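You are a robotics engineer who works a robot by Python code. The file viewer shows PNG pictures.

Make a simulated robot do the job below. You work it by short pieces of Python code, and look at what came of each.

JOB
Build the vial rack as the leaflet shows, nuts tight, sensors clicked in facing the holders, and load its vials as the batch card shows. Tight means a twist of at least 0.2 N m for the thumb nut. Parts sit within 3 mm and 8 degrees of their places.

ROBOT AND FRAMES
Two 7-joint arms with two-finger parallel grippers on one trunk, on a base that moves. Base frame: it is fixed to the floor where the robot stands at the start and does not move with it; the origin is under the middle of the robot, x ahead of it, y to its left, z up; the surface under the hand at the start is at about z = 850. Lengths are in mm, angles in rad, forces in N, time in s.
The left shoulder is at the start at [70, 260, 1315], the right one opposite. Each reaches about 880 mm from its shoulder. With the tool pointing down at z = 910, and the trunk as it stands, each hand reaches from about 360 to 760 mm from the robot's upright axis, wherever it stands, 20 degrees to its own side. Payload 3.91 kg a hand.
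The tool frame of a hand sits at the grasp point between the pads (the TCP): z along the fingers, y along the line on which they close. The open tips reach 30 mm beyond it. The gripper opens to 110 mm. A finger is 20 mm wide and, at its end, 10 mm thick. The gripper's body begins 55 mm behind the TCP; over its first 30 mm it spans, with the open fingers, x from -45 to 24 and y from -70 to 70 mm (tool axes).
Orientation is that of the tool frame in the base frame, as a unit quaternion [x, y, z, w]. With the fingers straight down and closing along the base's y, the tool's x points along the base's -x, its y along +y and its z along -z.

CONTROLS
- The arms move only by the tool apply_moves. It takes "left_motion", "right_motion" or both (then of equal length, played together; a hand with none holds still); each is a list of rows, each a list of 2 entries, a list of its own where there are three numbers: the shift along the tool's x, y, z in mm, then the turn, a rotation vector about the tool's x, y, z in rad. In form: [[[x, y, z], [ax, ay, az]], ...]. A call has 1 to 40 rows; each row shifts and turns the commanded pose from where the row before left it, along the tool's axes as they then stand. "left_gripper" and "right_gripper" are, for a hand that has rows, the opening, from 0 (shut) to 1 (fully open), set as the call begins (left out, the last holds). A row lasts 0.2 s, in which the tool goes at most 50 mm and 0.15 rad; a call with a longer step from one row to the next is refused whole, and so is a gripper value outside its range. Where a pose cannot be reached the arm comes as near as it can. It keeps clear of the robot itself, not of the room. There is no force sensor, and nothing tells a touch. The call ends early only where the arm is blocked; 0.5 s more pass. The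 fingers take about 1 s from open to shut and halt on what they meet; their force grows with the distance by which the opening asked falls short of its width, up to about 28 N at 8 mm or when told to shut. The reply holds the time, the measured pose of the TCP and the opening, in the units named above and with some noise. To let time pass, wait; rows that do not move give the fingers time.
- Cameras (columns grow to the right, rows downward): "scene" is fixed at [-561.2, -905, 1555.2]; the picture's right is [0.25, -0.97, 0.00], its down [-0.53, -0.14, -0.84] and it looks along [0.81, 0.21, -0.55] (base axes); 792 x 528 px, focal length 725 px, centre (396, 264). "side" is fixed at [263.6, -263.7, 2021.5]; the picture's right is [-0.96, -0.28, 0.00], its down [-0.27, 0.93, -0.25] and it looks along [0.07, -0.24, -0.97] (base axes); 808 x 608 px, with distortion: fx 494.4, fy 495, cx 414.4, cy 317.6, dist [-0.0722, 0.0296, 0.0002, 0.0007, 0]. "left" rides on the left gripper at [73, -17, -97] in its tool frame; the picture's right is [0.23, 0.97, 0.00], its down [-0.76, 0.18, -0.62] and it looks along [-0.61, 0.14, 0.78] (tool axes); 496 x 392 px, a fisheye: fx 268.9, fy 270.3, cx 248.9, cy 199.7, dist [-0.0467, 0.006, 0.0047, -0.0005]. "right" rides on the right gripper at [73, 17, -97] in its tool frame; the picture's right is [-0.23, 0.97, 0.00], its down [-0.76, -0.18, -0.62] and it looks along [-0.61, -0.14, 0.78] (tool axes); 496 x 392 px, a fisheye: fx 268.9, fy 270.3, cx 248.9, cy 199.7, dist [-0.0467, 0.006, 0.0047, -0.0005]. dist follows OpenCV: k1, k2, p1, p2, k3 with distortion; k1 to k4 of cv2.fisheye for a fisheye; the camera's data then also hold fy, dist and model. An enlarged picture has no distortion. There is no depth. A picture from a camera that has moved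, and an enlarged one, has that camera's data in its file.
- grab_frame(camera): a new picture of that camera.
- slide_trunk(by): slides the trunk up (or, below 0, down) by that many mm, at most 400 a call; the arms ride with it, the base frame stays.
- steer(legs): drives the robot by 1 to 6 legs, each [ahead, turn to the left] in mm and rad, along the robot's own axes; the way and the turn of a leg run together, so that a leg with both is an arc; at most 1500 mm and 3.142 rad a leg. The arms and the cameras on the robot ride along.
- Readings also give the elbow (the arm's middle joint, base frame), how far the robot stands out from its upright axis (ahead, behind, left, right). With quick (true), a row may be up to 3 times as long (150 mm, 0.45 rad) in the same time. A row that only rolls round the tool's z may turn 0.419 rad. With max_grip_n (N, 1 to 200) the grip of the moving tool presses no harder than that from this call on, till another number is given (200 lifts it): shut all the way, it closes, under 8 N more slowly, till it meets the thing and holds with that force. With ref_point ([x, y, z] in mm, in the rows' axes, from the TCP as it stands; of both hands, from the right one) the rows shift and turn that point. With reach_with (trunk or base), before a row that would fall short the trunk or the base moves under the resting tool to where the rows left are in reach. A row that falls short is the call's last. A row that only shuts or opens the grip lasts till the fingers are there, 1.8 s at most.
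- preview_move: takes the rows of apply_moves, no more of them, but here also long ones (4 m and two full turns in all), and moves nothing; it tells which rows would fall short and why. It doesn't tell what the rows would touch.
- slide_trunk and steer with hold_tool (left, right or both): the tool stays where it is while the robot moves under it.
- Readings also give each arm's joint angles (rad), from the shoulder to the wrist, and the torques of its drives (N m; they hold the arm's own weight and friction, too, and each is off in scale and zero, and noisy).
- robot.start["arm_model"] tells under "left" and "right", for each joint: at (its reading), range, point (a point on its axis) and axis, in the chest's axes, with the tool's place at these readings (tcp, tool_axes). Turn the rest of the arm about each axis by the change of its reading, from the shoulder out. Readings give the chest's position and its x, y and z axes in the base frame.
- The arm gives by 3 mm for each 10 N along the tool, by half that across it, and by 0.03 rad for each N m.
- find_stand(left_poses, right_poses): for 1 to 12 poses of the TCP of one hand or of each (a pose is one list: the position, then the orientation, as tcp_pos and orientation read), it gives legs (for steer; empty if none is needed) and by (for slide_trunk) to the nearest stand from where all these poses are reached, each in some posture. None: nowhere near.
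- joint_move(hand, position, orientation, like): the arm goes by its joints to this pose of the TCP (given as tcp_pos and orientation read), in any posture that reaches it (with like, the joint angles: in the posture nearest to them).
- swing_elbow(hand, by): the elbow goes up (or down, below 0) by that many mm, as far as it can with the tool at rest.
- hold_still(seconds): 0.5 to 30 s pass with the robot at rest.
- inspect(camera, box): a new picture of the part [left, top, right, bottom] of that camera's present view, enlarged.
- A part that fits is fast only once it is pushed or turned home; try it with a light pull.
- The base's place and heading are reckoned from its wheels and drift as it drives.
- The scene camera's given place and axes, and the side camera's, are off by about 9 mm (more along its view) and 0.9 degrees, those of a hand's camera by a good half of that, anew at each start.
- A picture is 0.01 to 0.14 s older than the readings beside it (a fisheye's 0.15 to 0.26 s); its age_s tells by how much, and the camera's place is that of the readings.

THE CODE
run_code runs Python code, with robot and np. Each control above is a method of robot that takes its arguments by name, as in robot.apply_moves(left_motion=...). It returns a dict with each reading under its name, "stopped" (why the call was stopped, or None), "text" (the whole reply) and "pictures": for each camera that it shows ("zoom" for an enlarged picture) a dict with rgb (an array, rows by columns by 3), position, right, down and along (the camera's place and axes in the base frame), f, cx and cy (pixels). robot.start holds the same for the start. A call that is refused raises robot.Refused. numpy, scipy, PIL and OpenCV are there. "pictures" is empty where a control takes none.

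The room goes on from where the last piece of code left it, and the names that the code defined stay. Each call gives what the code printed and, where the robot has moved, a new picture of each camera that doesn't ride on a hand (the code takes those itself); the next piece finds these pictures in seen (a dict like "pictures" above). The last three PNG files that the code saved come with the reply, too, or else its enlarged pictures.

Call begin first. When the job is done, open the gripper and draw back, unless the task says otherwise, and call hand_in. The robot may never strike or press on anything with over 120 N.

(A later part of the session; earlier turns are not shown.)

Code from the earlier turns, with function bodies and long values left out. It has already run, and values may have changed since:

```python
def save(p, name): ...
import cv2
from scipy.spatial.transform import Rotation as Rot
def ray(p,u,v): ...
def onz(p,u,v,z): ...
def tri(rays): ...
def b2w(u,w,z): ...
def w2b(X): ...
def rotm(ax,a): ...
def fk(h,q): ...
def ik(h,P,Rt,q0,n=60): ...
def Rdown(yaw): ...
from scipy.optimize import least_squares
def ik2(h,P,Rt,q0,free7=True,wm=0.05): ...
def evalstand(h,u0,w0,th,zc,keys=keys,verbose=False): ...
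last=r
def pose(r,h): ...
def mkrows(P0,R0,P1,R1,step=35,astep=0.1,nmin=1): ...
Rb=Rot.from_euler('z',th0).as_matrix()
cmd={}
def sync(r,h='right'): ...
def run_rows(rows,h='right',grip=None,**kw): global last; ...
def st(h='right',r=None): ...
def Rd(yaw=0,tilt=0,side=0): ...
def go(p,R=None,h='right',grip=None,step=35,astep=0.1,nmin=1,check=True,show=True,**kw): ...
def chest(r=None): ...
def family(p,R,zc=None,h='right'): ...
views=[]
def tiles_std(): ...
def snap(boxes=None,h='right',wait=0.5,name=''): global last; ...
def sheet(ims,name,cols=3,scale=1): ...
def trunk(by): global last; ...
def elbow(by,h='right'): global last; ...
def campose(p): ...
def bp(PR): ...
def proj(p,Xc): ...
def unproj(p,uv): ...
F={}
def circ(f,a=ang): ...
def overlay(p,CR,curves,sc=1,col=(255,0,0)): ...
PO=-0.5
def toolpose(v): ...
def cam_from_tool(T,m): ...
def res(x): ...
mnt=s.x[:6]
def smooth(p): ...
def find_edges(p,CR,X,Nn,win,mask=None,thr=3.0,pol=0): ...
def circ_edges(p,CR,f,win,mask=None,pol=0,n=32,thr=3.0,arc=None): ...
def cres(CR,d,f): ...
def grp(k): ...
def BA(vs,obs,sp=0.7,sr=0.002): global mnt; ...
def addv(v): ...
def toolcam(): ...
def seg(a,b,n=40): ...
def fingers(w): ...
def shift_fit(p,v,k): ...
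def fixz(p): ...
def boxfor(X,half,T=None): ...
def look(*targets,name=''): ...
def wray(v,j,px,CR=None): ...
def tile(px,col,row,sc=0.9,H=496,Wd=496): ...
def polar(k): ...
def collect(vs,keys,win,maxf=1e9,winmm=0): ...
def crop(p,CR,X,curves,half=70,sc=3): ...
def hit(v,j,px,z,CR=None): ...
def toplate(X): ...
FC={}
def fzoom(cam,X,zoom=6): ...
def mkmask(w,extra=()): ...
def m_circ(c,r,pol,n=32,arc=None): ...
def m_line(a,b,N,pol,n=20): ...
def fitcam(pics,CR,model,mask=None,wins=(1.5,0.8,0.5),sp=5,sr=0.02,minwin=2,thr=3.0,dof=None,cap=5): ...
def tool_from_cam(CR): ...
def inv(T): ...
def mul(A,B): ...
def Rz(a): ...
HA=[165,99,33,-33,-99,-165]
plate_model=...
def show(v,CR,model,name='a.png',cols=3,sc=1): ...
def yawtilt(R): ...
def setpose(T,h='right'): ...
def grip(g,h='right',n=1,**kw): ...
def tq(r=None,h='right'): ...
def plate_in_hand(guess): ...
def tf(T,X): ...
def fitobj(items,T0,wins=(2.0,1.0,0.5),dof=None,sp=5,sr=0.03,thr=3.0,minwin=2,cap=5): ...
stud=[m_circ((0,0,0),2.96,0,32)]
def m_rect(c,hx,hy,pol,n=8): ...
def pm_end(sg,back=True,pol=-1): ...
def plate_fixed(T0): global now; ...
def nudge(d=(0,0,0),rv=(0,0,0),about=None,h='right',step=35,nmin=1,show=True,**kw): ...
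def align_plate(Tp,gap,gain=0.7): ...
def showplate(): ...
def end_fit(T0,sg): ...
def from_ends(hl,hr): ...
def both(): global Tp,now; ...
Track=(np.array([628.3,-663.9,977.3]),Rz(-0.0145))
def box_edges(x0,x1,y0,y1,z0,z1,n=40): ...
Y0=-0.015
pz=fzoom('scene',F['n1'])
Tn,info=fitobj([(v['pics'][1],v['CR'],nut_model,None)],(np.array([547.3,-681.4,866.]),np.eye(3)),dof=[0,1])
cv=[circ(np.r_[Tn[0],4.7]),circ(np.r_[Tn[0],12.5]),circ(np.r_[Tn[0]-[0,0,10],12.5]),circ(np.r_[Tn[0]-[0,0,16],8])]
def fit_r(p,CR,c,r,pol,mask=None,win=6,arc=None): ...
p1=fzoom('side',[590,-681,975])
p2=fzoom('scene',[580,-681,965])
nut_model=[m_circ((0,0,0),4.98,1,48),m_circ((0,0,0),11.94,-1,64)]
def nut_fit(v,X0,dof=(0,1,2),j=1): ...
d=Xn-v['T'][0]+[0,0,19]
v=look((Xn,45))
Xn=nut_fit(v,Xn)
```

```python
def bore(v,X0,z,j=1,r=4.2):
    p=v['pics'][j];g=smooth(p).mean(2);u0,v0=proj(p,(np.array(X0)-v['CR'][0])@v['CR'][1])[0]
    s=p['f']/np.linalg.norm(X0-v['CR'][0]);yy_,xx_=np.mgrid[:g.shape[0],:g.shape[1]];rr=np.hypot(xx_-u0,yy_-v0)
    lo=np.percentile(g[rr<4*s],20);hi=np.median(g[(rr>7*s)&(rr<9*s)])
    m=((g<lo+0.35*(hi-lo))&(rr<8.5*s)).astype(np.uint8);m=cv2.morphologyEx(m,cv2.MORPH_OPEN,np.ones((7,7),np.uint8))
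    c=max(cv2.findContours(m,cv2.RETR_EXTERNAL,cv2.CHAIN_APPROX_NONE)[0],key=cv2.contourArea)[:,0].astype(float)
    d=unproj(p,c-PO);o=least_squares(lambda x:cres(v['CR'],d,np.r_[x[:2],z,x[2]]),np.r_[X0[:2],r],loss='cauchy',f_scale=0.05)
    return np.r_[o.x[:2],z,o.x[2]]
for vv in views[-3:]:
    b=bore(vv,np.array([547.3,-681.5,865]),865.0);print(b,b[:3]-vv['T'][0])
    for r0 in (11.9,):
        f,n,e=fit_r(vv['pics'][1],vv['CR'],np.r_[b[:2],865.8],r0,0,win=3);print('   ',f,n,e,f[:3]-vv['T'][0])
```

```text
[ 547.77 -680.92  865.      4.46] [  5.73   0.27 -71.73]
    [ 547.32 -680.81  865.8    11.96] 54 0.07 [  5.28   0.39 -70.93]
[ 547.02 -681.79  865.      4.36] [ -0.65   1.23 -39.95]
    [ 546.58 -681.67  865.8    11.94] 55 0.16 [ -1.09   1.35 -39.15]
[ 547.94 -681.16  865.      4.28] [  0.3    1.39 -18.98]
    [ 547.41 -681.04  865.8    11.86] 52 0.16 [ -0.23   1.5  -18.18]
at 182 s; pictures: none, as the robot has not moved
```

```python
nudge((0,1.3,0));grip(0);st()
nudge((-1,0,25),step=8);nudge((-3,0,60),step=15)
def nut_in_hand(z=18.5):
    v=snap([[210,120,300,210]]);fixz(v['pics'][1]);addv(v);views.pop()
    tc=toolcam();Fl=np.diag([1,-1,-1.]);vv=dict(v);vv['CR']=(Fl@tc[0],Fl@tc[1])   # z up
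    b=bore(vv,np.array([0,0,-z-0.8]),-z-0.8);f,n,e=fit_r(v['pics'][1],vv['CR'],np.r_[b[0]+0.4,b[1],-z],11.9,0,win=4)
    print('bore',b,'top',f,n,e,'w',v['w'])
    sheet([overlay(p,vv['CR'],[circ(b),circ(f)]) for p in v['pics']],'a.png');return np.array([f[0],-f[1],z])
Nh=nut_in_hand()
```

```text
right meas [ 546.16 -680.64  885.7 ] err [ 0.09 -2.16  0.84] rot mrad [ 2.35 -1.57 -3.15] w 45.8 q [1.199, 1.506, -2.318, 1.539, -0.45, 0.007, 2.218] zc 1397.9
right meas [ 546.54 -679.49  885.7 ] err [ 0.47 -1.02  0.84] rot mrad [ 2.35 -1.57 -3.15] w 24.6 q [1.201, 1.51, -2.314, 1.543, -0.456, 0.003, 2.218] zc 1397.9
right meas [ 546.71 -679.64  907.7 ] err [ 1.64 -1.17 -2.16] rot mrad [ 2.35 -1.57 -3.15] w 24.6 q [1.255, 1.58, -2.255, 1.599, -0.569, -0.019, 2.18] zc 1397.9
right meas [ 544.32 -679.15  968.6 ] err [ 2.25 -0.67 -1.26] rot mrad [ 2.35 -1.57 -3.15] w 24.6 q [1.328, 1.735, -2.054, 1.728, -0.848, -0.065, 2.131] zc 1397.9
bore [ -0.37  -0.34 -19.3    4.59] top [  0.37  -0.47 -18.5   11.88] 53 0.14 w 24.6
at 187 s; pictures: scene, side, a.png
```

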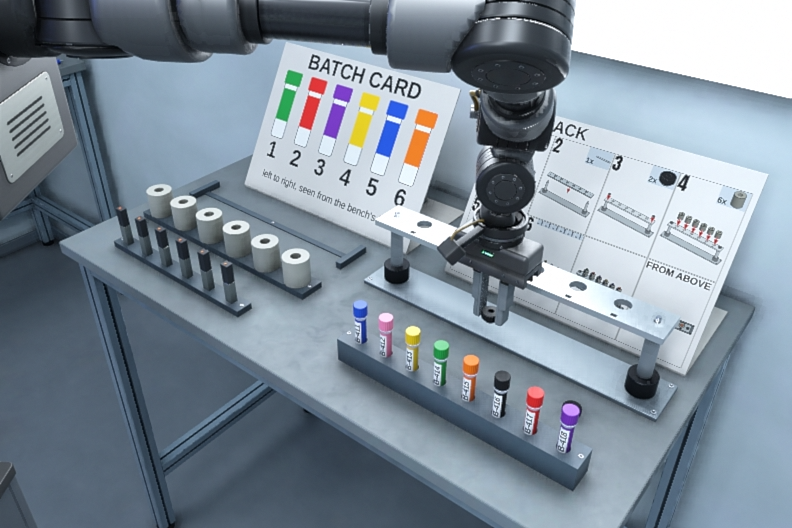

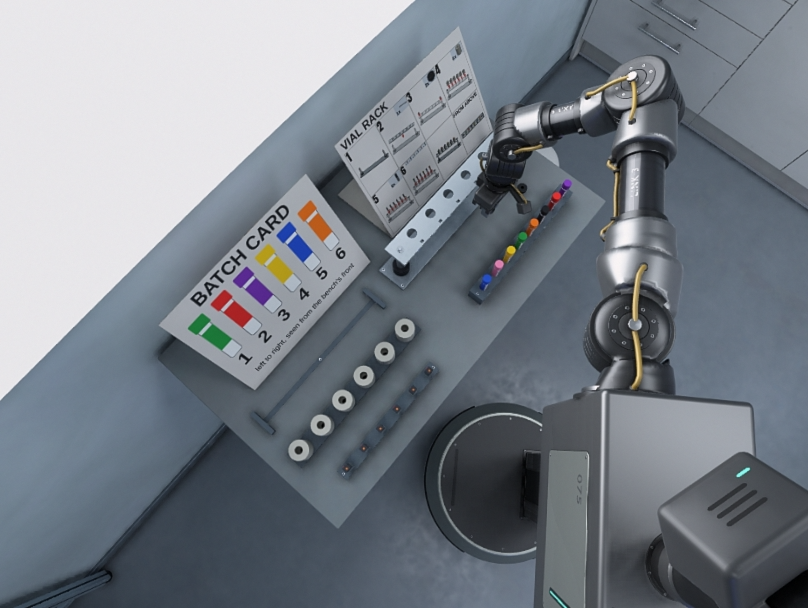

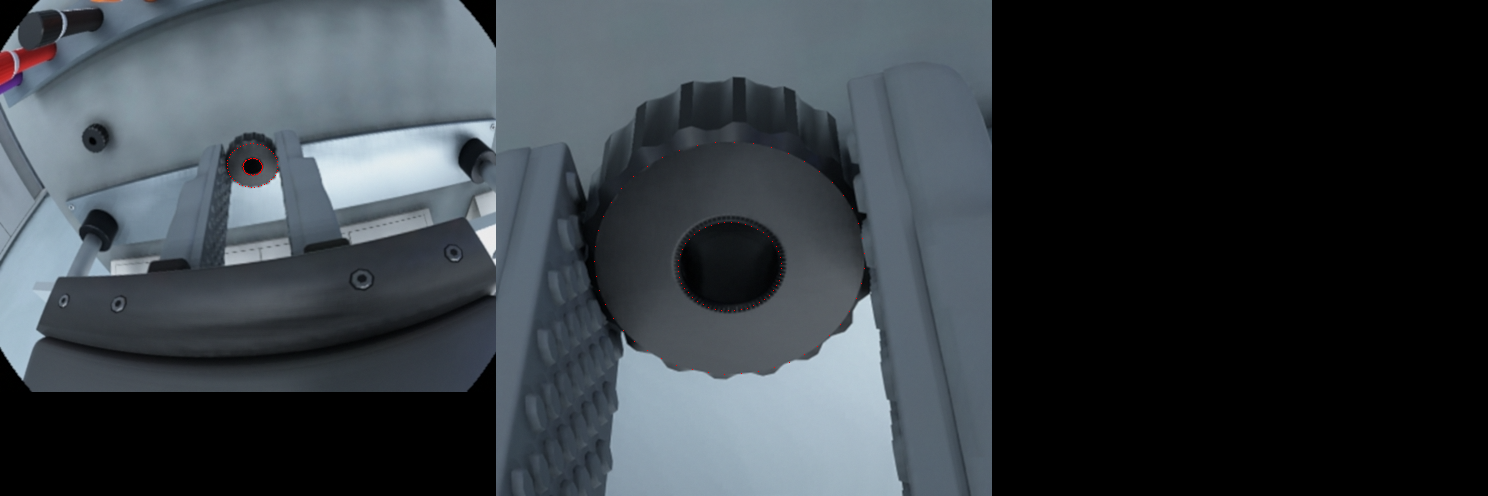

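```python
mnt[1]-=0.35;Nh=np.array([0.2,0.1,18.8])
def roll_to(p,yaw0,yaw1,n=None,step=35,**kw):
    """go to p while the yaw runs from yaw0 to yaw1 (any size)"""
    P0=bp(cmd['right'])[0];k=max(1,int(np.ceil(abs(yaw1-yaw0)/2.5)))
    for i in range(1,k+1):
        r=go(P0+(np.array(p,float)-P0)*i/k,Rd(yaw0+(yaw1-yaw0)*i/k),astep=0.145,step=step,show=(i==k),**kw)
    return r
nudge((0,0,90),step=30)
print(last['right_elbow'])
YL=5.4
roll_to((636,-452,1058),Y0,YL)
sLp=np.array([0.66,215-0.66,8.1])
v=look((tf(Track,sLp),45),(tf(Track,np.array([0,175,0.])),55))
nutbox=[(x,y,z) for x in (-14,14) for y in (-13,13) for z in (18,35)]
plate_full=plate_model+[m_line((-28,235*sg,0),(28,235*sg,0),(0,sg,0),-1,25) for sg in (1,-1)]+sum([m_rect((-23,a,0),3.3,4.25,0) for a in HA],[])
plate_ns=[m for m in plate_full if not (len(m[0])==20 and abs(abs(m[0][:,1].mean())-215)<1)]
def loc(v,extra=(),model=None,wins=(2.5,1,0.5),sr=0.004):
    CR,info=fitcam(v['pics'],mul(inv(Track),v['CR']),model or plate_ns,mkmask(v['w'],extra),wins=wins,sr=sr)
    T=tool_from_cam(CR);Tr=mul(inv(Track),v['T']);y,t=yawtilt(T[1]);y2,t2=yawtilt(Tr[1])
    print(info,'tool in rack',T[0],round(y,4),t,'| reading',Tr[0],round(y2,4),t2);v['CRr']=CR;return T
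T=loc(v,[nutbox])
Ts,info=fitobj([(v['pics'][1],v['CRr'],stud,None)],(sLp.copy(),np.eye(3)),dof=[0,1],wins=(1.0,0.5,0.3));print('stud',Ts[0],info)
show(v,v['CRr'],plate_ns+[(Ts[0]+stud[0][0],)])
```

```text
right meas [ 542.   -679.82 1058.3 ] err [-0.07 -1.35 -1.56] rot mrad [-0.78  3.92 -0.77] w 24.6 q [1.374, 1.861, -1.756, 1.847, -1.199, -0.045, 2.147] zc 1401.2
[12.9, -850.8, 1412.5]
right meas [ 636.37 -453.75 1057.4 ] err [ 0.37 -1.75 -0.6 ] rot mrad [-3.89  0.94  3.44] w 24.6 q [1.442, 1.293, -1.667, 1.805, -1.367, -0.087, -2.74] zc 1394.3
{'n': 149, 'med': 0.136, 'inl': 0.95} tool in rack [  6.69 210.53  80.75] -0.8656 [6.13 2.88] | reading [  5.65 210.4   80.81] -0.8664 [-2.93  0.49]
stud [  0.71 214.26   8.1 ] [(27, 0.12)]
at 198 s; pictures: scene, side, a.png
```

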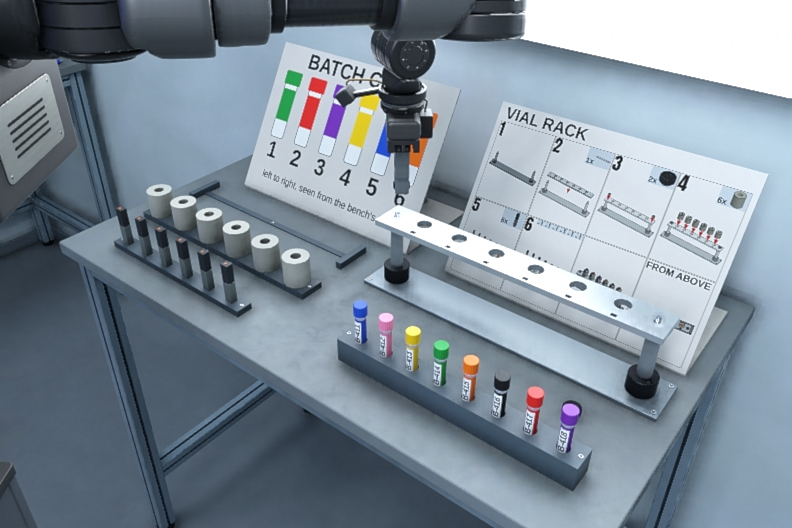

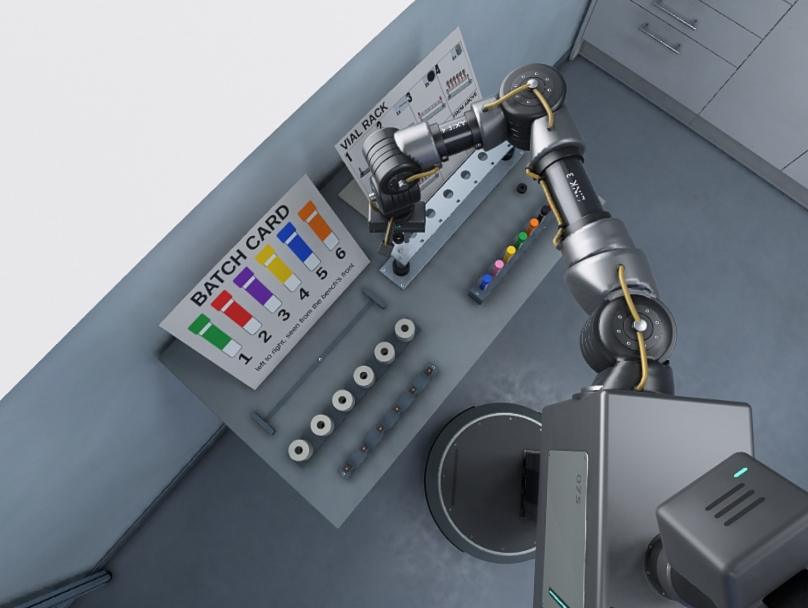

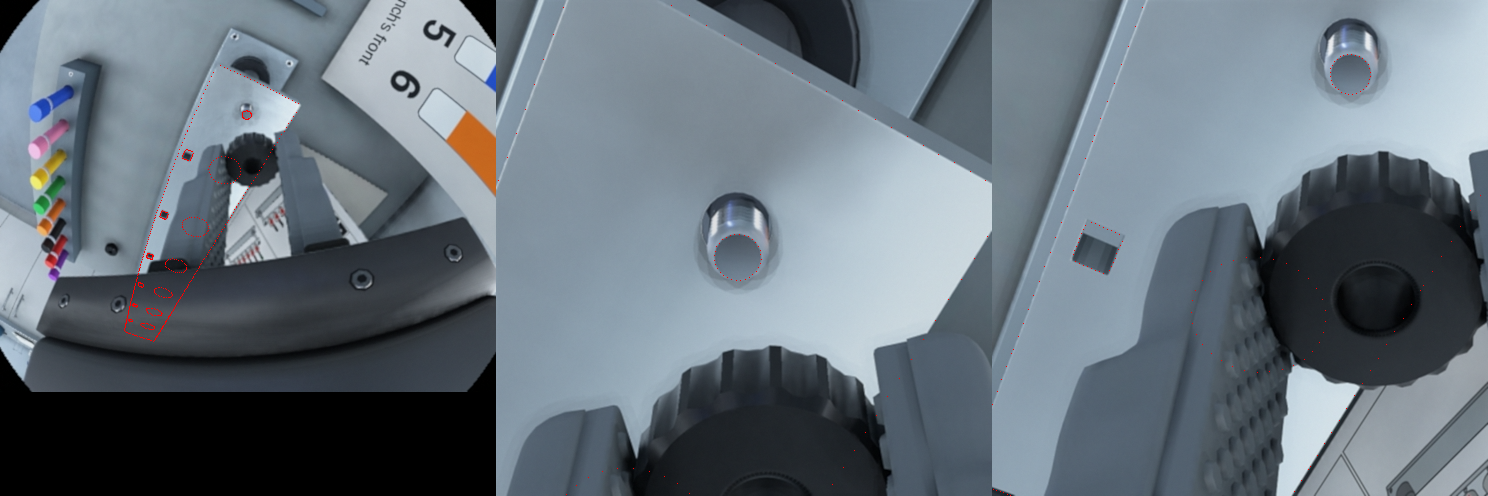

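```python
sLp=np.array([0.69,214.3,8.1])
def servo(tip,target,targets,extra,tol=0.3,tries=4,model=None,zt=0.8,first=None):
    """tip: point in the tool frame; target: where it should be in the rack frame"""
    global v,T
    for i in range(tries):
        v=look(*[(tf(Track,np.array(X,float)),h) for X,h in targets]);views.pop()
        T=loc(v,extra,model);e=np.array(target)-tf(T,np.array(tip,float));print('  tip error',-e)
        if np.hypot(*e[:2])<tol and abs(e[2])<zt: return True
        if i<tries-1: nudge(Track[1]@e,show=False,step=8)
    return False
tipn=Nh+[0,0,16]
nudge(Track[1]@(sLp+[0,0,4]-tf(T,tipn)),step=10)
tg=[((-10,228,0),50),((-20,185,0),50)]
servo(tipn,sLp+[0,0,2],tg,[nutbox])
show(v,v['CRr'],plate_ns)
pz=fzoom('scene',tf(Track,sLp));save(pz,'b.png')
```

```text
right meas [ 632.15 -451.54 1024.2 ] err [ 1.95 -2.97  0.06] rot mrad [-3.89  0.94  3.44] w 24.6 q [1.367, 1.276, -1.688, 1.787, -1.279, -0.126, -2.751] zc 1394.3
{'n': 84, 'med': 0.08, 'inl': 0.9} tool in rack [  0.39 212.32  48.16] -0.8662 [-4.7  -7.23] | reading [  1.07 212.36  47.68] -0.8674 [-3.8   0.13]
  tip error [-0.1  -1.93  3.26]
{'n': 80, 'med': 0.088, 'inl': 0.88} tool in rack [  0.65 215.31  44.27] -0.8663 [-6.8  -3.54] | reading [  1.32 214.9   44.34] -0.867 [-3.06  0.03]
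  tip error [ 0.03  0.99 -0.63]
{'n': 86, 'med': 0.076, 'inl': 0.88} tool in rack [  0.4  213.83  44.83] -0.8661 [-5.79 -9.64] | reading [  0.79 213.62  44.22] -0.867 [-3.54 -0.1 ]
  tip error [-0.   -0.46 -0.07]
{'n': 76, 'med': 0.099, 'inl': 0.87} tool in rack [ -0.18 214.68  44.54] -0.866 [ -5.47 -12.67] | reading [  0.54 214.07  44.63] -0.8664 [-3.1   0.44]
  tip error [-0.49  0.41 -0.36]
at 202 s; pictures: scene, side, a.png, b.png
```

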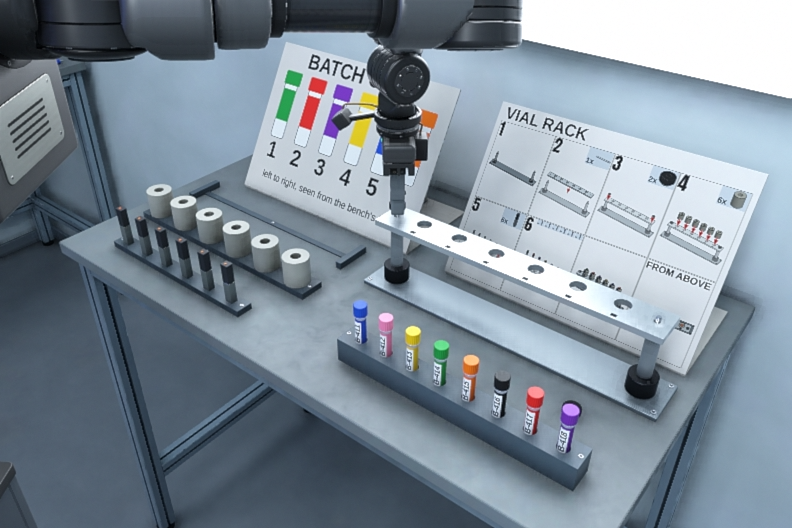

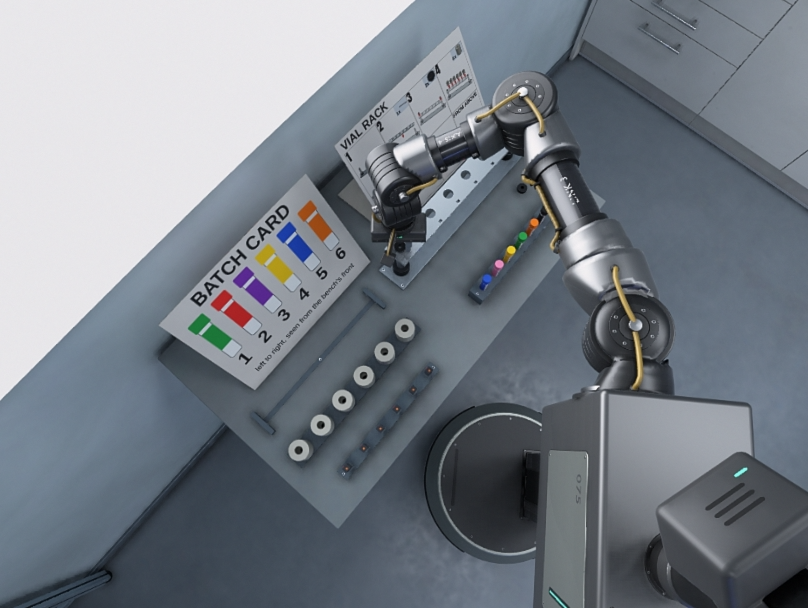

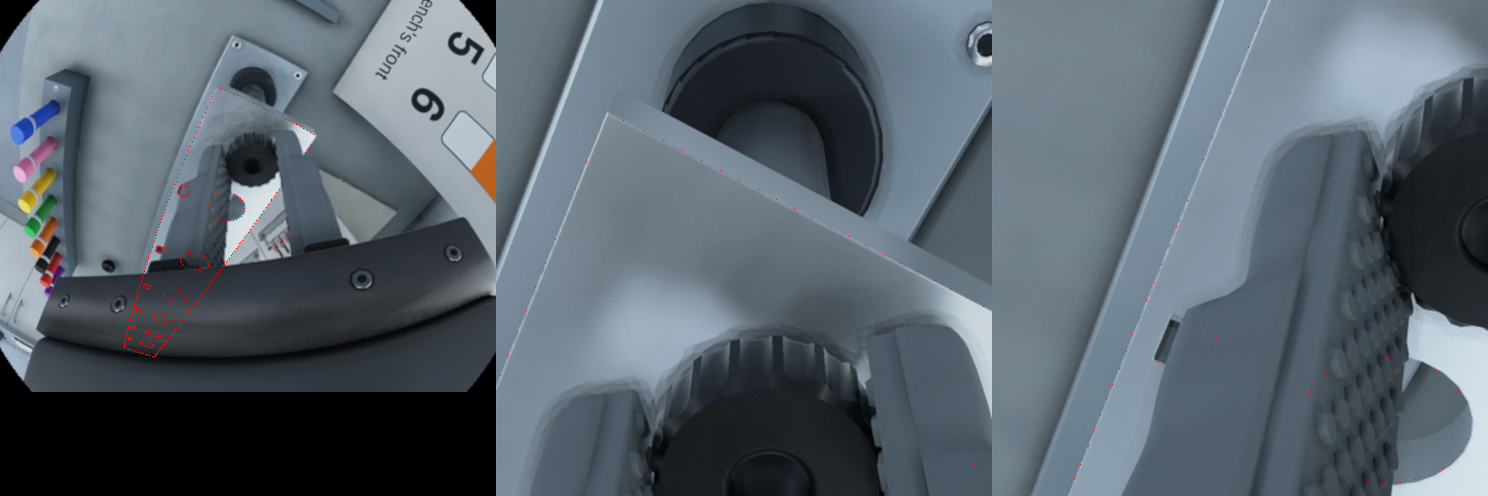

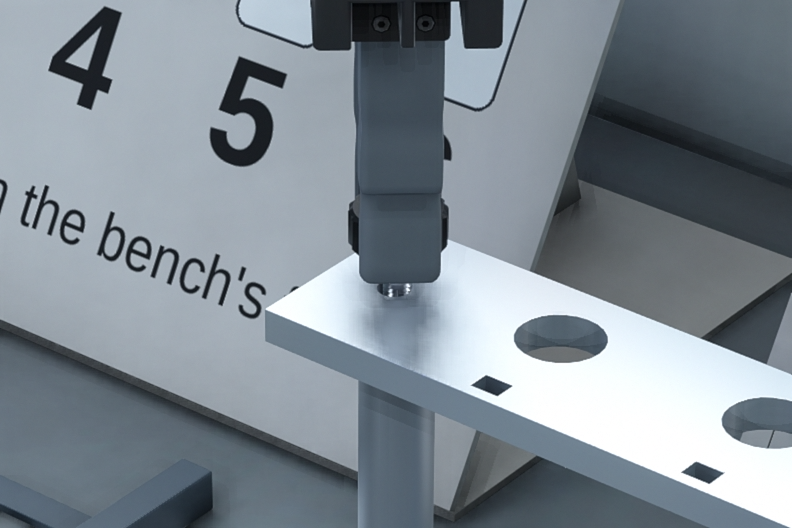

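```python
print(tq())
nudge((0.3,-0.15,-2.5),step=1)
nudge((0,0,-2.0),step=1);print(tq())
servo(tipn,sLp,tg,[nutbox],tries=1)
print('nut in hand');nut_in_hand(18.8)
```

```text
[12.81  4.32  8.72 -0.26  0.12  0.26  0.11]
right meas [ 631.32 -450.37 1020.4 ] err [ 0.72 -3.05  1.32] rot mrad [-3.89  0.94  3.44] w 24.6 q [1.354, 1.269, -1.689, 1.78, -1.265, -0.131, -2.749] zc 1394.3
right meas [ 631.32 -449.61 1017.5 ] err [ 0.72 -2.29  0.42] rot mrad [-3.89  0.94  3.44] w 24.6 q [1.349, 1.269, -1.691, 1.778, -1.26, -0.131, -2.752] zc 1394.2
[12.39  5.73  8.71 -0.09 -0.22  0.13  0.08]
{'n': 79, 'med': 0.185, 'inl': 0.91} tool in rack [ -0.13 214.83  39.38] -0.8661 [-23.72 -16.35] | reading [  0.31 214.52  40.08] -0.8665 [-2.6   0.88]
  tip error [-0.3  -0.07 -3.51]
nut in hand
bore [ -0.47   0.42 -19.6    4.29] top [  0.36  -0.09 -18.8   11.92] 40 0.58 w 24.3
at 205 s; pictures: scene, side, a.png
```

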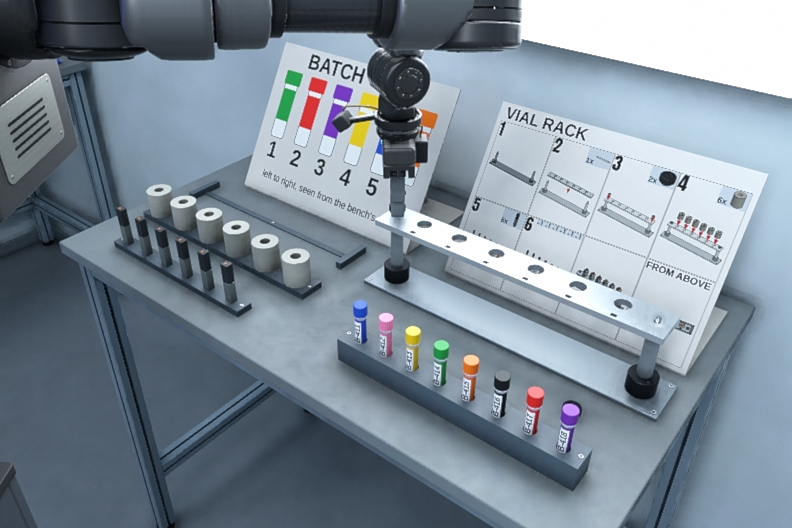

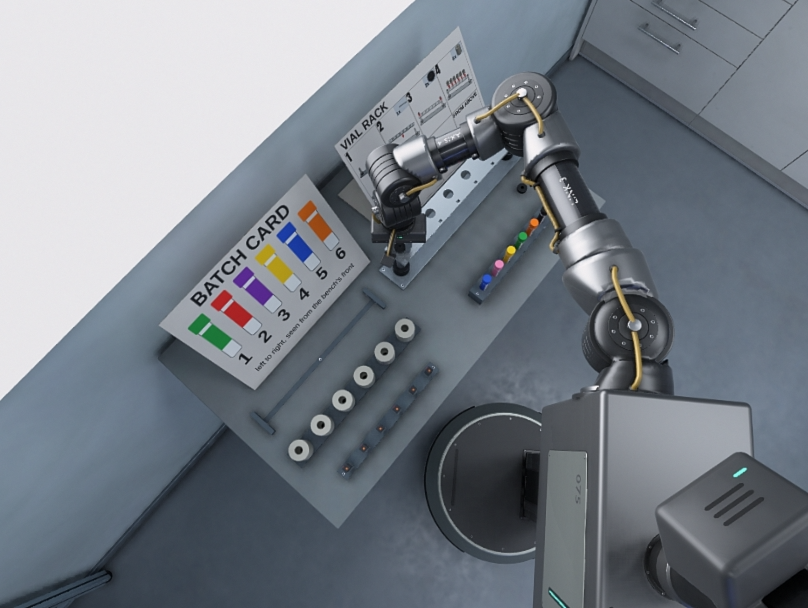

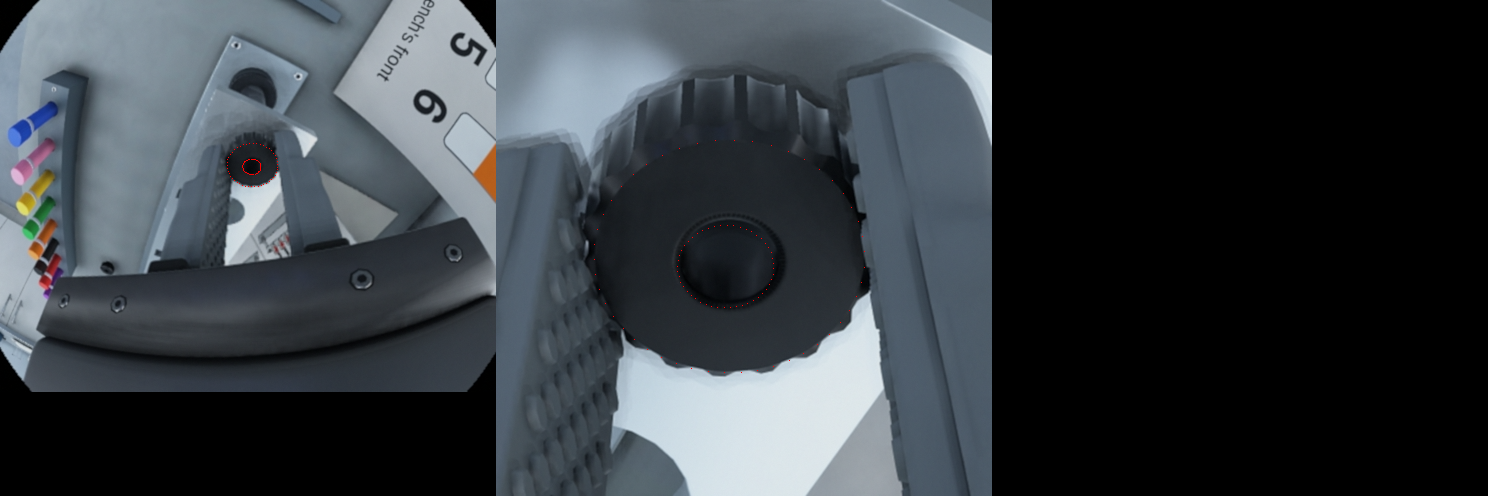

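```python
def loc(v,extra=(),model=None,wins=(2.5,1,0.5),sr=0.0004):
    CR,info=fitcam(v['pics'],mul(inv(Track),v['CR']),model or plate_ns,mkmask(v['w'],extra),wins=wins,sr=sr)
    T=tool_from_cam(CR);Tr=mul(inv(Track),v['T']);y,t=yawtilt(T[1]);y2,t2=yawtilt(Tr[1])
    print(info,'tool in rack',T[0],round(y,4),t,'| reading',Tr[0],round(y2,4),t2);v['CRr']=CR;return T
nudge((0,0,-1.5),step=1);print(tq())
servo(tipn,sLp,tg,[nutbox],tries=1)
def turn(a,feed=0,per=0.3,grip=None,**kw):
    n=max(1,int(np.ceil(abs(a)/per)))
    r=run_rows([[[0,0,feed/n],[0,0,a/n]]]*n,grip=grip,**kw)
    Pm,Rm=pose(r,'right');P,R=cmd['right']
    print('q7 %.3f'%r['right_joint angles'][6],'tq',tq(),'z',round(Pm[2]-Track[0][2],1),'err',Rb.T@(Pm-P),'lag mrad',(Rot.from_matrix(Rm.T@R).as_rotvec()[2]*1e3).round(1),'w',r['right_gripper_width'])
    return r
for i in range(4): turn(1.35,0.27)
servo(tipn,sLp,[((10,228,0),50),((-20,185,0),50)],[nutbox],tries=1)
show(v,v['CRr'],plate_ns)
pz=fzoom('scene',tf(Track,sLp));save(pz,'b.png')
```

```text
right meas [ 631.28 -449.52 1017.5 ] err [ 0.68 -2.2   1.92] rot mrad [-4.36 -1.    3.44] w 24.3 q [1.347, 1.267, -1.691, 1.775, -1.258, -0.131, -2.754] zc 1394.5
[10.41  3.57  7.41 -0.4  -0.1   0.17  0.13]
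{'n': 84, 'med': 0.099, 'inl': 0.87} tool in rack [  0.53 214.7   41.2 ] -0.8663 [-3.18 -0.46] | reading [  0.29 214.58  40.06] -0.8667 [-3.13 -0.41]
  tip error [-0.2   0.51 -1.7 ]
q7 -1.412 tq [ 9.93  3.93  7.28  1.18 -0.13  0.61  0.18] z 39.9 err [ 0.94 -2.3   1.89] lag mrad 6.3 w 24.3
q7 -0.070 tq [11.08  4.14  7.87  0.27  0.55  0.48  0.15] z 40.6 err [ 1.74 -2.39  2.86] lag mrad 2.0 w 24.3
q7 1.264 tq [10.29  5.92  7.87  0.22  0.77  0.56  0.21] z 40.3 err [ 1.65 -2.43  2.83] lag mrad 4.2 w 24.3
q7 2.623 tq [10.81  5.99  8.2   0.08  0.34  0.49  0.19] z 40.1 err [ 1.57 -2.25  2.9 ] lag mrad 2.7 w 24.3
{'n': 333, 'med': 0.16, 'inl': 0.91} tool in rack [  0.34 214.5   40.23] 0.0182 [-3.51 -1.48] | reading [  1.53 214.4   40.29] 0.0182 [-5.52 -1.37]
  tip error [-0.5   0.17 -2.67]
at 212 s; pictures: scene, side, a.png, b.png
```

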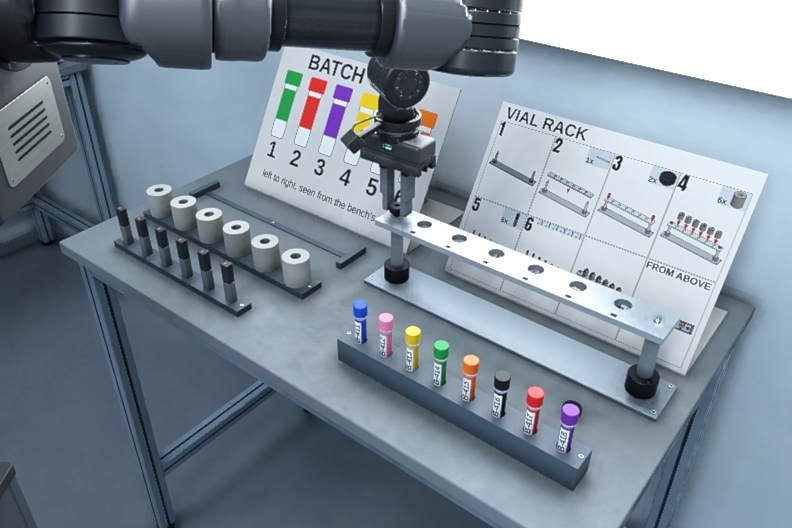

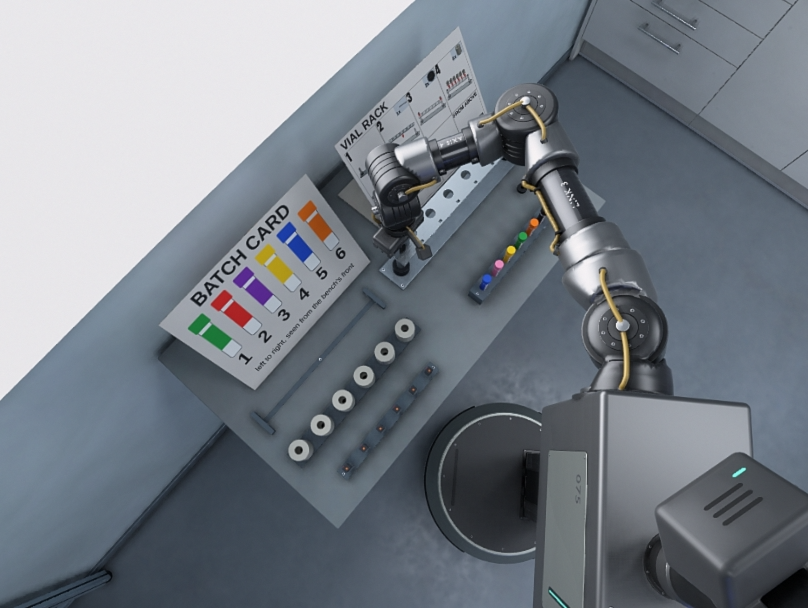

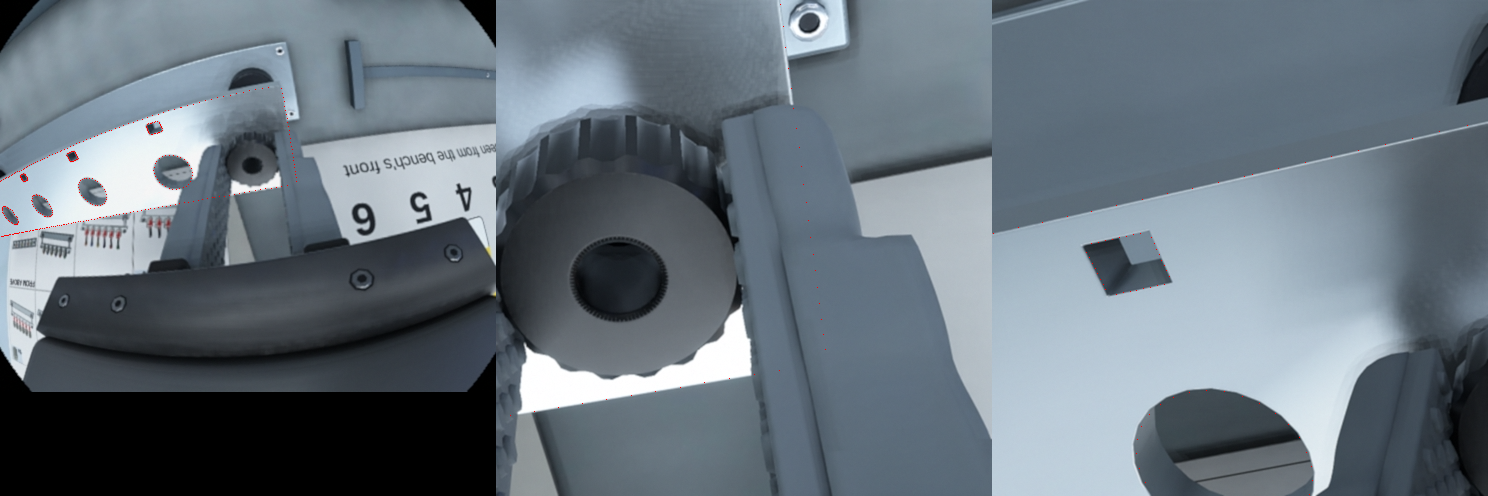

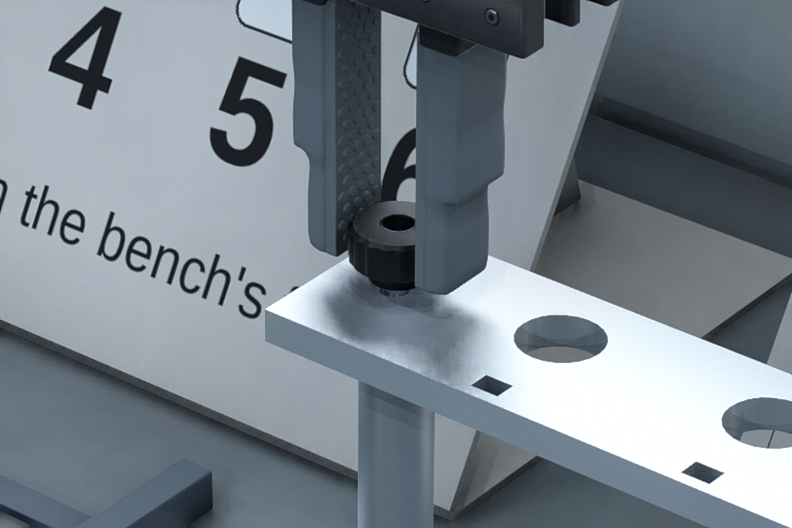

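```python
nudge((0,0,4.5),step=1.5);print(tq())
servo(tipn,sLp,[((-20,185,0),50)],[nutbox],tries=1)
nut_in_hand(18.8)
nudge((0,0,-2),step=1.5);print(tq())
```

```text
right meas [ 632.27 -449.53 1017.4 ] err [ 1.66 -2.21 -1.6 ] rot mrad [-4.32  1.15  2.66] w 24.3 q [1.136, 1.264, -1.391, 1.766, -1.367, -0.173, 2.625] zc 1391.7
[13.75  7.58  9.72  0.87  0.08  0.65  0.1 ]
{'n': 336, 'med': 0.143, 'inl': 0.91} tool in rack [  0.41 214.69  40.2 ] 0.019 [-5.43  0.42] | reading [  1.55 214.46  40.31] 0.0189 [-5.54  0.49]
  tip error [-0.5   0.29 -2.7 ]
bore [ -0.07  -0.01 -19.6    4.81] top [  0.52  -0.08 -18.8   11.87] 53 0.15 w 24.2
right meas [ 632.27 -449.53 1017.4 ] err [ 1.66 -2.21  0.4 ] rot mrad [-6.68  2.7   4.62] w 24.2 q [1.136, 1.262, -1.393, 1.766, -1.37, -0.173, 2.627] zc 1391.9
[12.44  6.49  9.15  0.73  0.43  0.54  0.09]
at 215 s; pictures: scene, side, a.png
```

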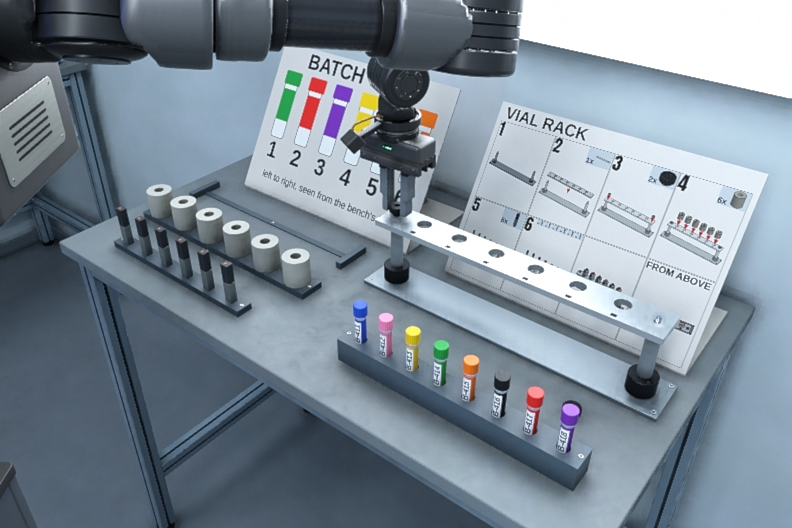

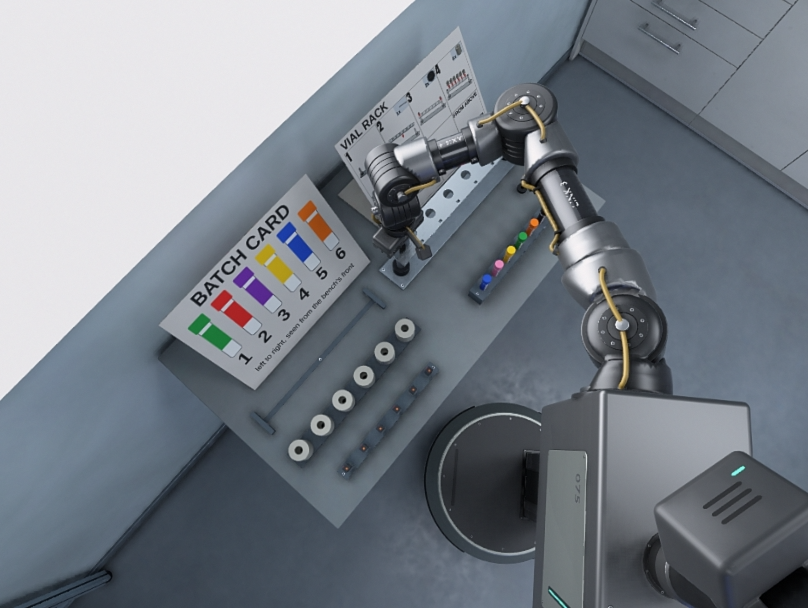

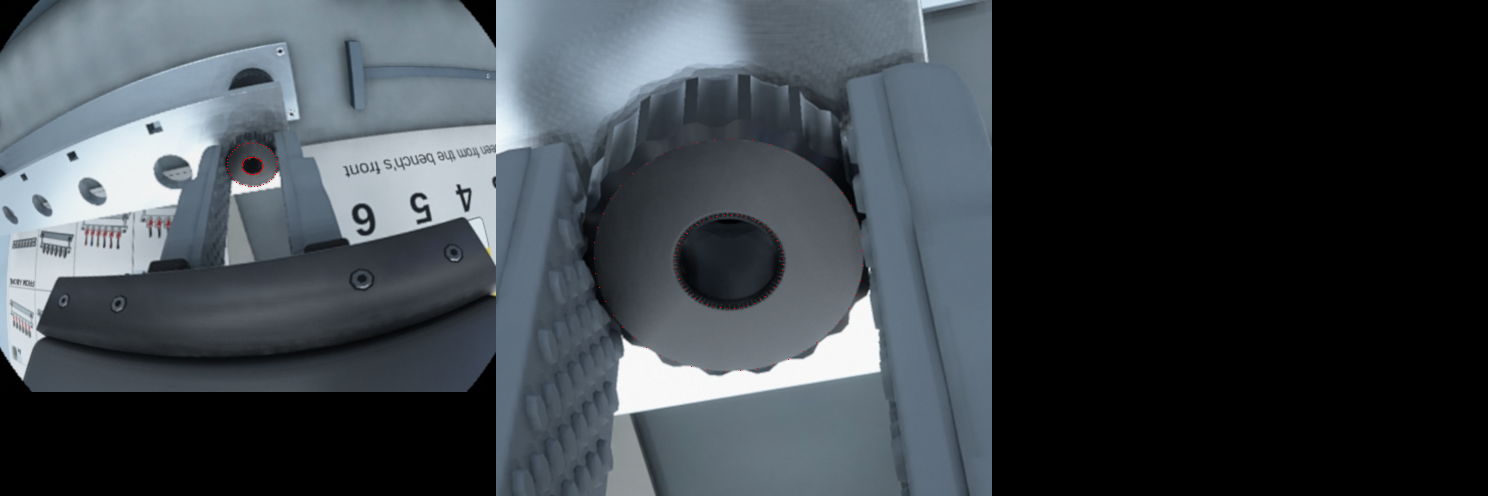

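```python
def stroke(parts=3,A=5.4,pitch=1.25,lim=0.45):
    grip(0.38);turn(-A,0,per=0.41);grip(0)
    for i in range(parts):
        r=turn(A/parts,pitch*A/parts/2/np.pi,per=0.3)
        if tq()[6]>lim: return True
    return False
nudge((0,0,-0.7),show=False)
for k in range(3):
    if stroke(): print('torque up');break
    servo(tipn,sLp,[((-20,185,0),50)],[nutbox],tries=1)
nut_in_hand(18.8)
pz=fzoom('scene',tf(Track,sLp));save(pz,'b.png')
```

```text
q7 -2.752 tq [13.27  4.13  8.9   0.23 -0.02  0.19  0.14] z 38.0 err [ 0.74 -1.08 -1.  ] lag mrad 0.6 w 41.2
q7 -0.948 tq [10.88  4.05  7.98  0.66  0.03  0.62  0.15] z 39.5 err [ 2.98 -1.97  0.86] lag mrad -3.2 w 24.5
q7 0.846 tq [11.97  4.09  8.62  1.23  0.91  0.92  0.13] z 37.7 err [ 1.18 -3.61 -0.59] lag mrad -6.1 w 24.7
q7 2.627 tq [12.12  6.7   8.91  0.27  0.66  0.02  0.22] z 37.9 err [ 0.89 -2.43 -0.03] lag mrad -1.7 w 24.7
{'n': 338, 'med': 0.129, 'inl': 0.91} tool in rack [ -0.46 214.54  38.31] 0.0107 [1.59 6.12] | reading [ -0.42 213.81  38.31] 0.0088 [1.51 6.15]
  tip error [-1.57  0.4  -4.58]
q7 -2.761 tq [13.15  5.11  8.7  -0.11  0.    0.19  0.15] z 36.6 err [ 2.24 -2.28 -1.33] lag mrad 6.2 w 41.6
q7 -0.962 tq [13.53  3.8  10.12  0.27  0.89  0.13  0.18] z 36.3 err [-0.21 -2.91 -1.27] lag mrad -3.2 w 24.7
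q7 0.826 tq [11.83  6.4   8.78 -0.51  0.46  0.3   0.16] z 36.2 err [ 1.15 -1.77 -1.01] lag mrad -3.3 w 24.7
q7 2.620 tq [11.27  7.77  8.27  0.94  0.01  0.94  0.08] z 35.8 err [ 1.77 -3.47 -1.05] lag mrad 0.3 w 24.7
{'n': 324, 'med': 0.153, 'inl': 0.9} tool in rack [  1.2  214.35  36.04] 0.0101 [ 1.81 -0.94] | reading [  1.41 213.56  36.02] 0.0101 [ 1.69 -0.86]
  tip error [ 0.34  0.21 -6.86]
q7 -2.754 tq [12.56  3.56  8.6  -0.1  -0.04  0.3   0.19] z 35.4 err [ 1.86 -1.9  -1.45] lag mrad 9.0 w 41.9
q7 -0.974 tq [11.13  5.04  7.61  0.65  0.02  0.49  0.14] z 35.5 err [ 1.64 -1.89 -1.  ] lag mrad -5.2 w 24.5
q7 0.824 tq [11.23  5.61  8.51  0.54  0.91  0.47  0.13] z 35.7 err [ 1.43 -3.18 -0.44] lag mrad -6.1 w 24.5
q7 2.621 tq [12.31  6.9   8.96 -0.12  0.43  0.05  0.14] z 34.9 err [ 0.58 -3.22 -0.88] lag mrad -1.7 w 24.5
{'n': 325, 'med': 0.144, 'inl': 0.89} tool in rack [ -0.13 214.65  34.92] 0.0119 [-4.35  1.07] | reading [  0.08 213.78  35.24] 0.0105 [-4.78  1.21]
  tip error [-1.06  0.29 -7.98]
bore [ -2.02   0.25 -19.6    4.75] top [ -1.26   0.16 -18.8   12.09] 59 0.09 w 24.5
at 247 s; pictures: scene, side, a.png, b.png
```

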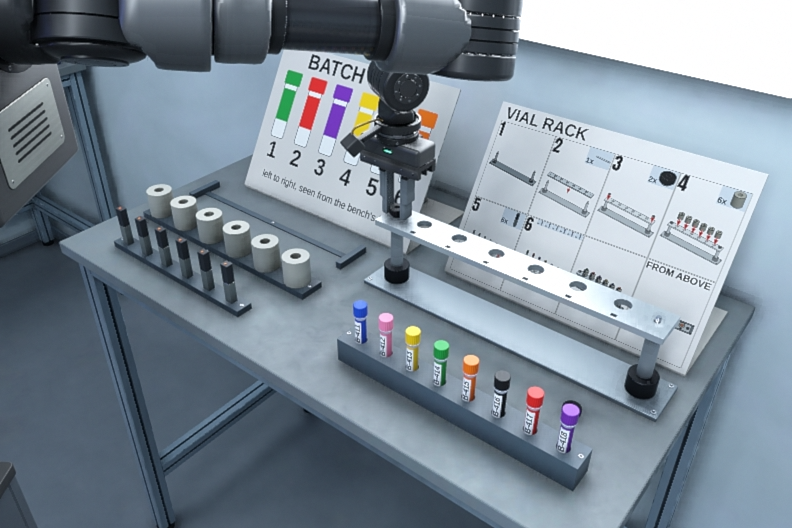

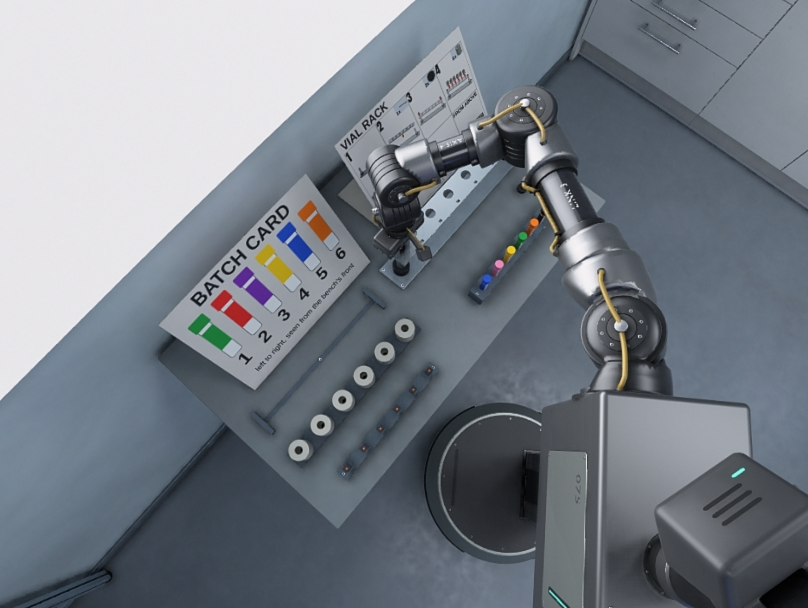

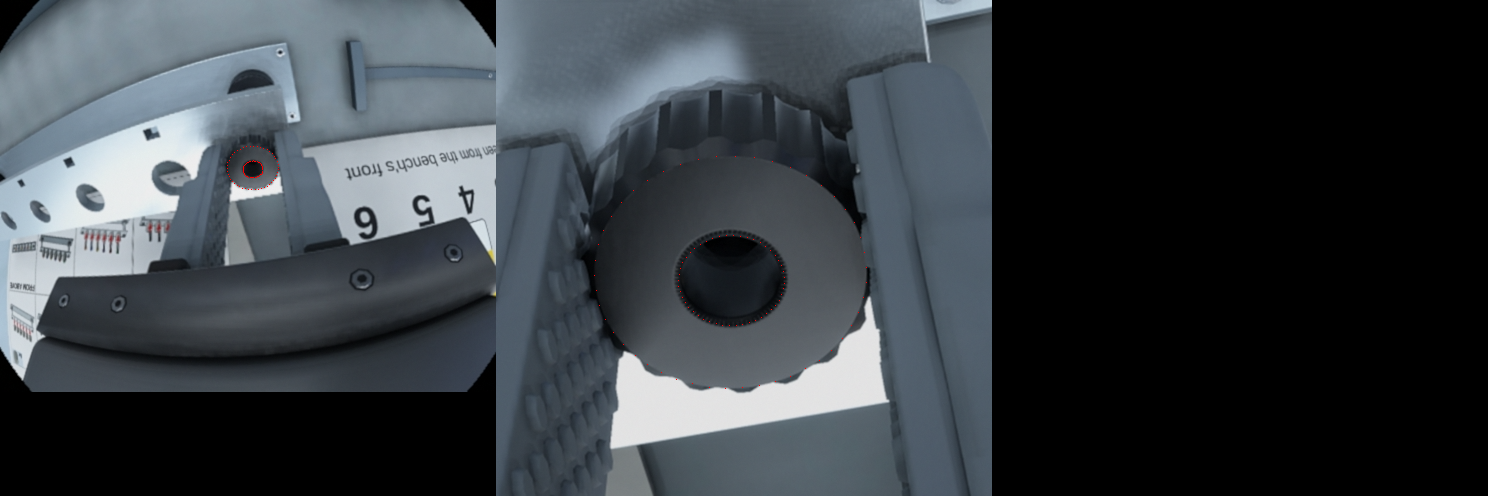

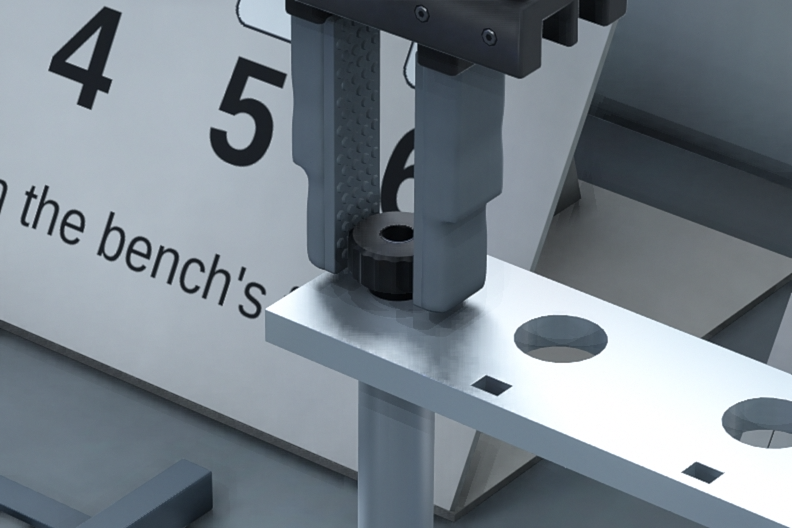

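```python
def stroke(parts=3,A=5.4,pitch=1.25,lim=0.45,up=0):
    grip(0.38);turn(-A,-up,per=0.41);grip(0)
    for i in range(parts):
        r=turn(A/parts,pitch*A/parts/2/np.pi,per=0.2)
        if tq()[6]>lim: return True
    return False
done=stroke(4,up=2.0)
if not done: done=stroke(12,up=0.5)
print(done)
servo(tipn,sLp,[((-20,185,0),50)],[nutbox],tries=1)
nut_in_hand(18.8)
pz=fzoom('scene',tf(Track,sLp));save(pz,'b.png')
```

```text
q7 -2.766 tq [12.44  5.05  9.09 -0.09  0.17  0.27  0.17] z 34.4 err [ 1.03 -3.02 -3.38] lag mrad 5.0 w 41.5
q7 -1.410 tq [13.95  3.74 10.2  -0.03  1.02  0.49  0.16] z 34.4 err [ 1.   -2.93 -3.11] lag mrad 2.4 w 24.5
q7 -0.063 tq [14.99  6.3  10.72 -0.15  0.84  0.    0.18] z 34.9 err [-0.5  -2.49 -2.34] lag mrad -2.4 w 24.4
q7 1.269 tq [14.46  8.94 10.53 -0.01 -0.03 -0.03  0.23] z 34.0 err [ 0.74 -2.6  -2.97] lag mrad 4.2 w 24.4
q7 2.597 tq [13.64 10.13 10.23 -0.07 -0.2  -0.06  0.42] z 35.2 err [ 1.65 -0.91 -1.51] lag mrad 10.5 w 24.9
q7 -2.766 tq [12.55  4.18  8.92 -0.31 -0.04  0.3   0.12] z 36.1 err [ 1.68 -1.98 -1.11] lag mrad 7.8 w 41.8
q7 -2.327 tq [14.56  5.6  10.75 -0.34  0.81  0.02  0.58] z 36.7 err [ 0.55 -2.14 -0.42] lag mrad 8.3 w 24.5
True
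{'n': 56, 'med': 0.31, 'inl': 0.84} tool in rack [  0.98 214.33  35.95] -1.3086 [0.13 8.15] | reading [  0.48 214.44  35.68] -1.3155 [0.06 8.19]
  tip error [ 0.05  0.25 -6.94]
bore [  2.77  -0.54 -19.6    1.81] top [  3.15  -0.7  -18.8   11.98] 14 0.4 w 24.7
at 267 s; pictures: scene, side, a.png, b.png
```

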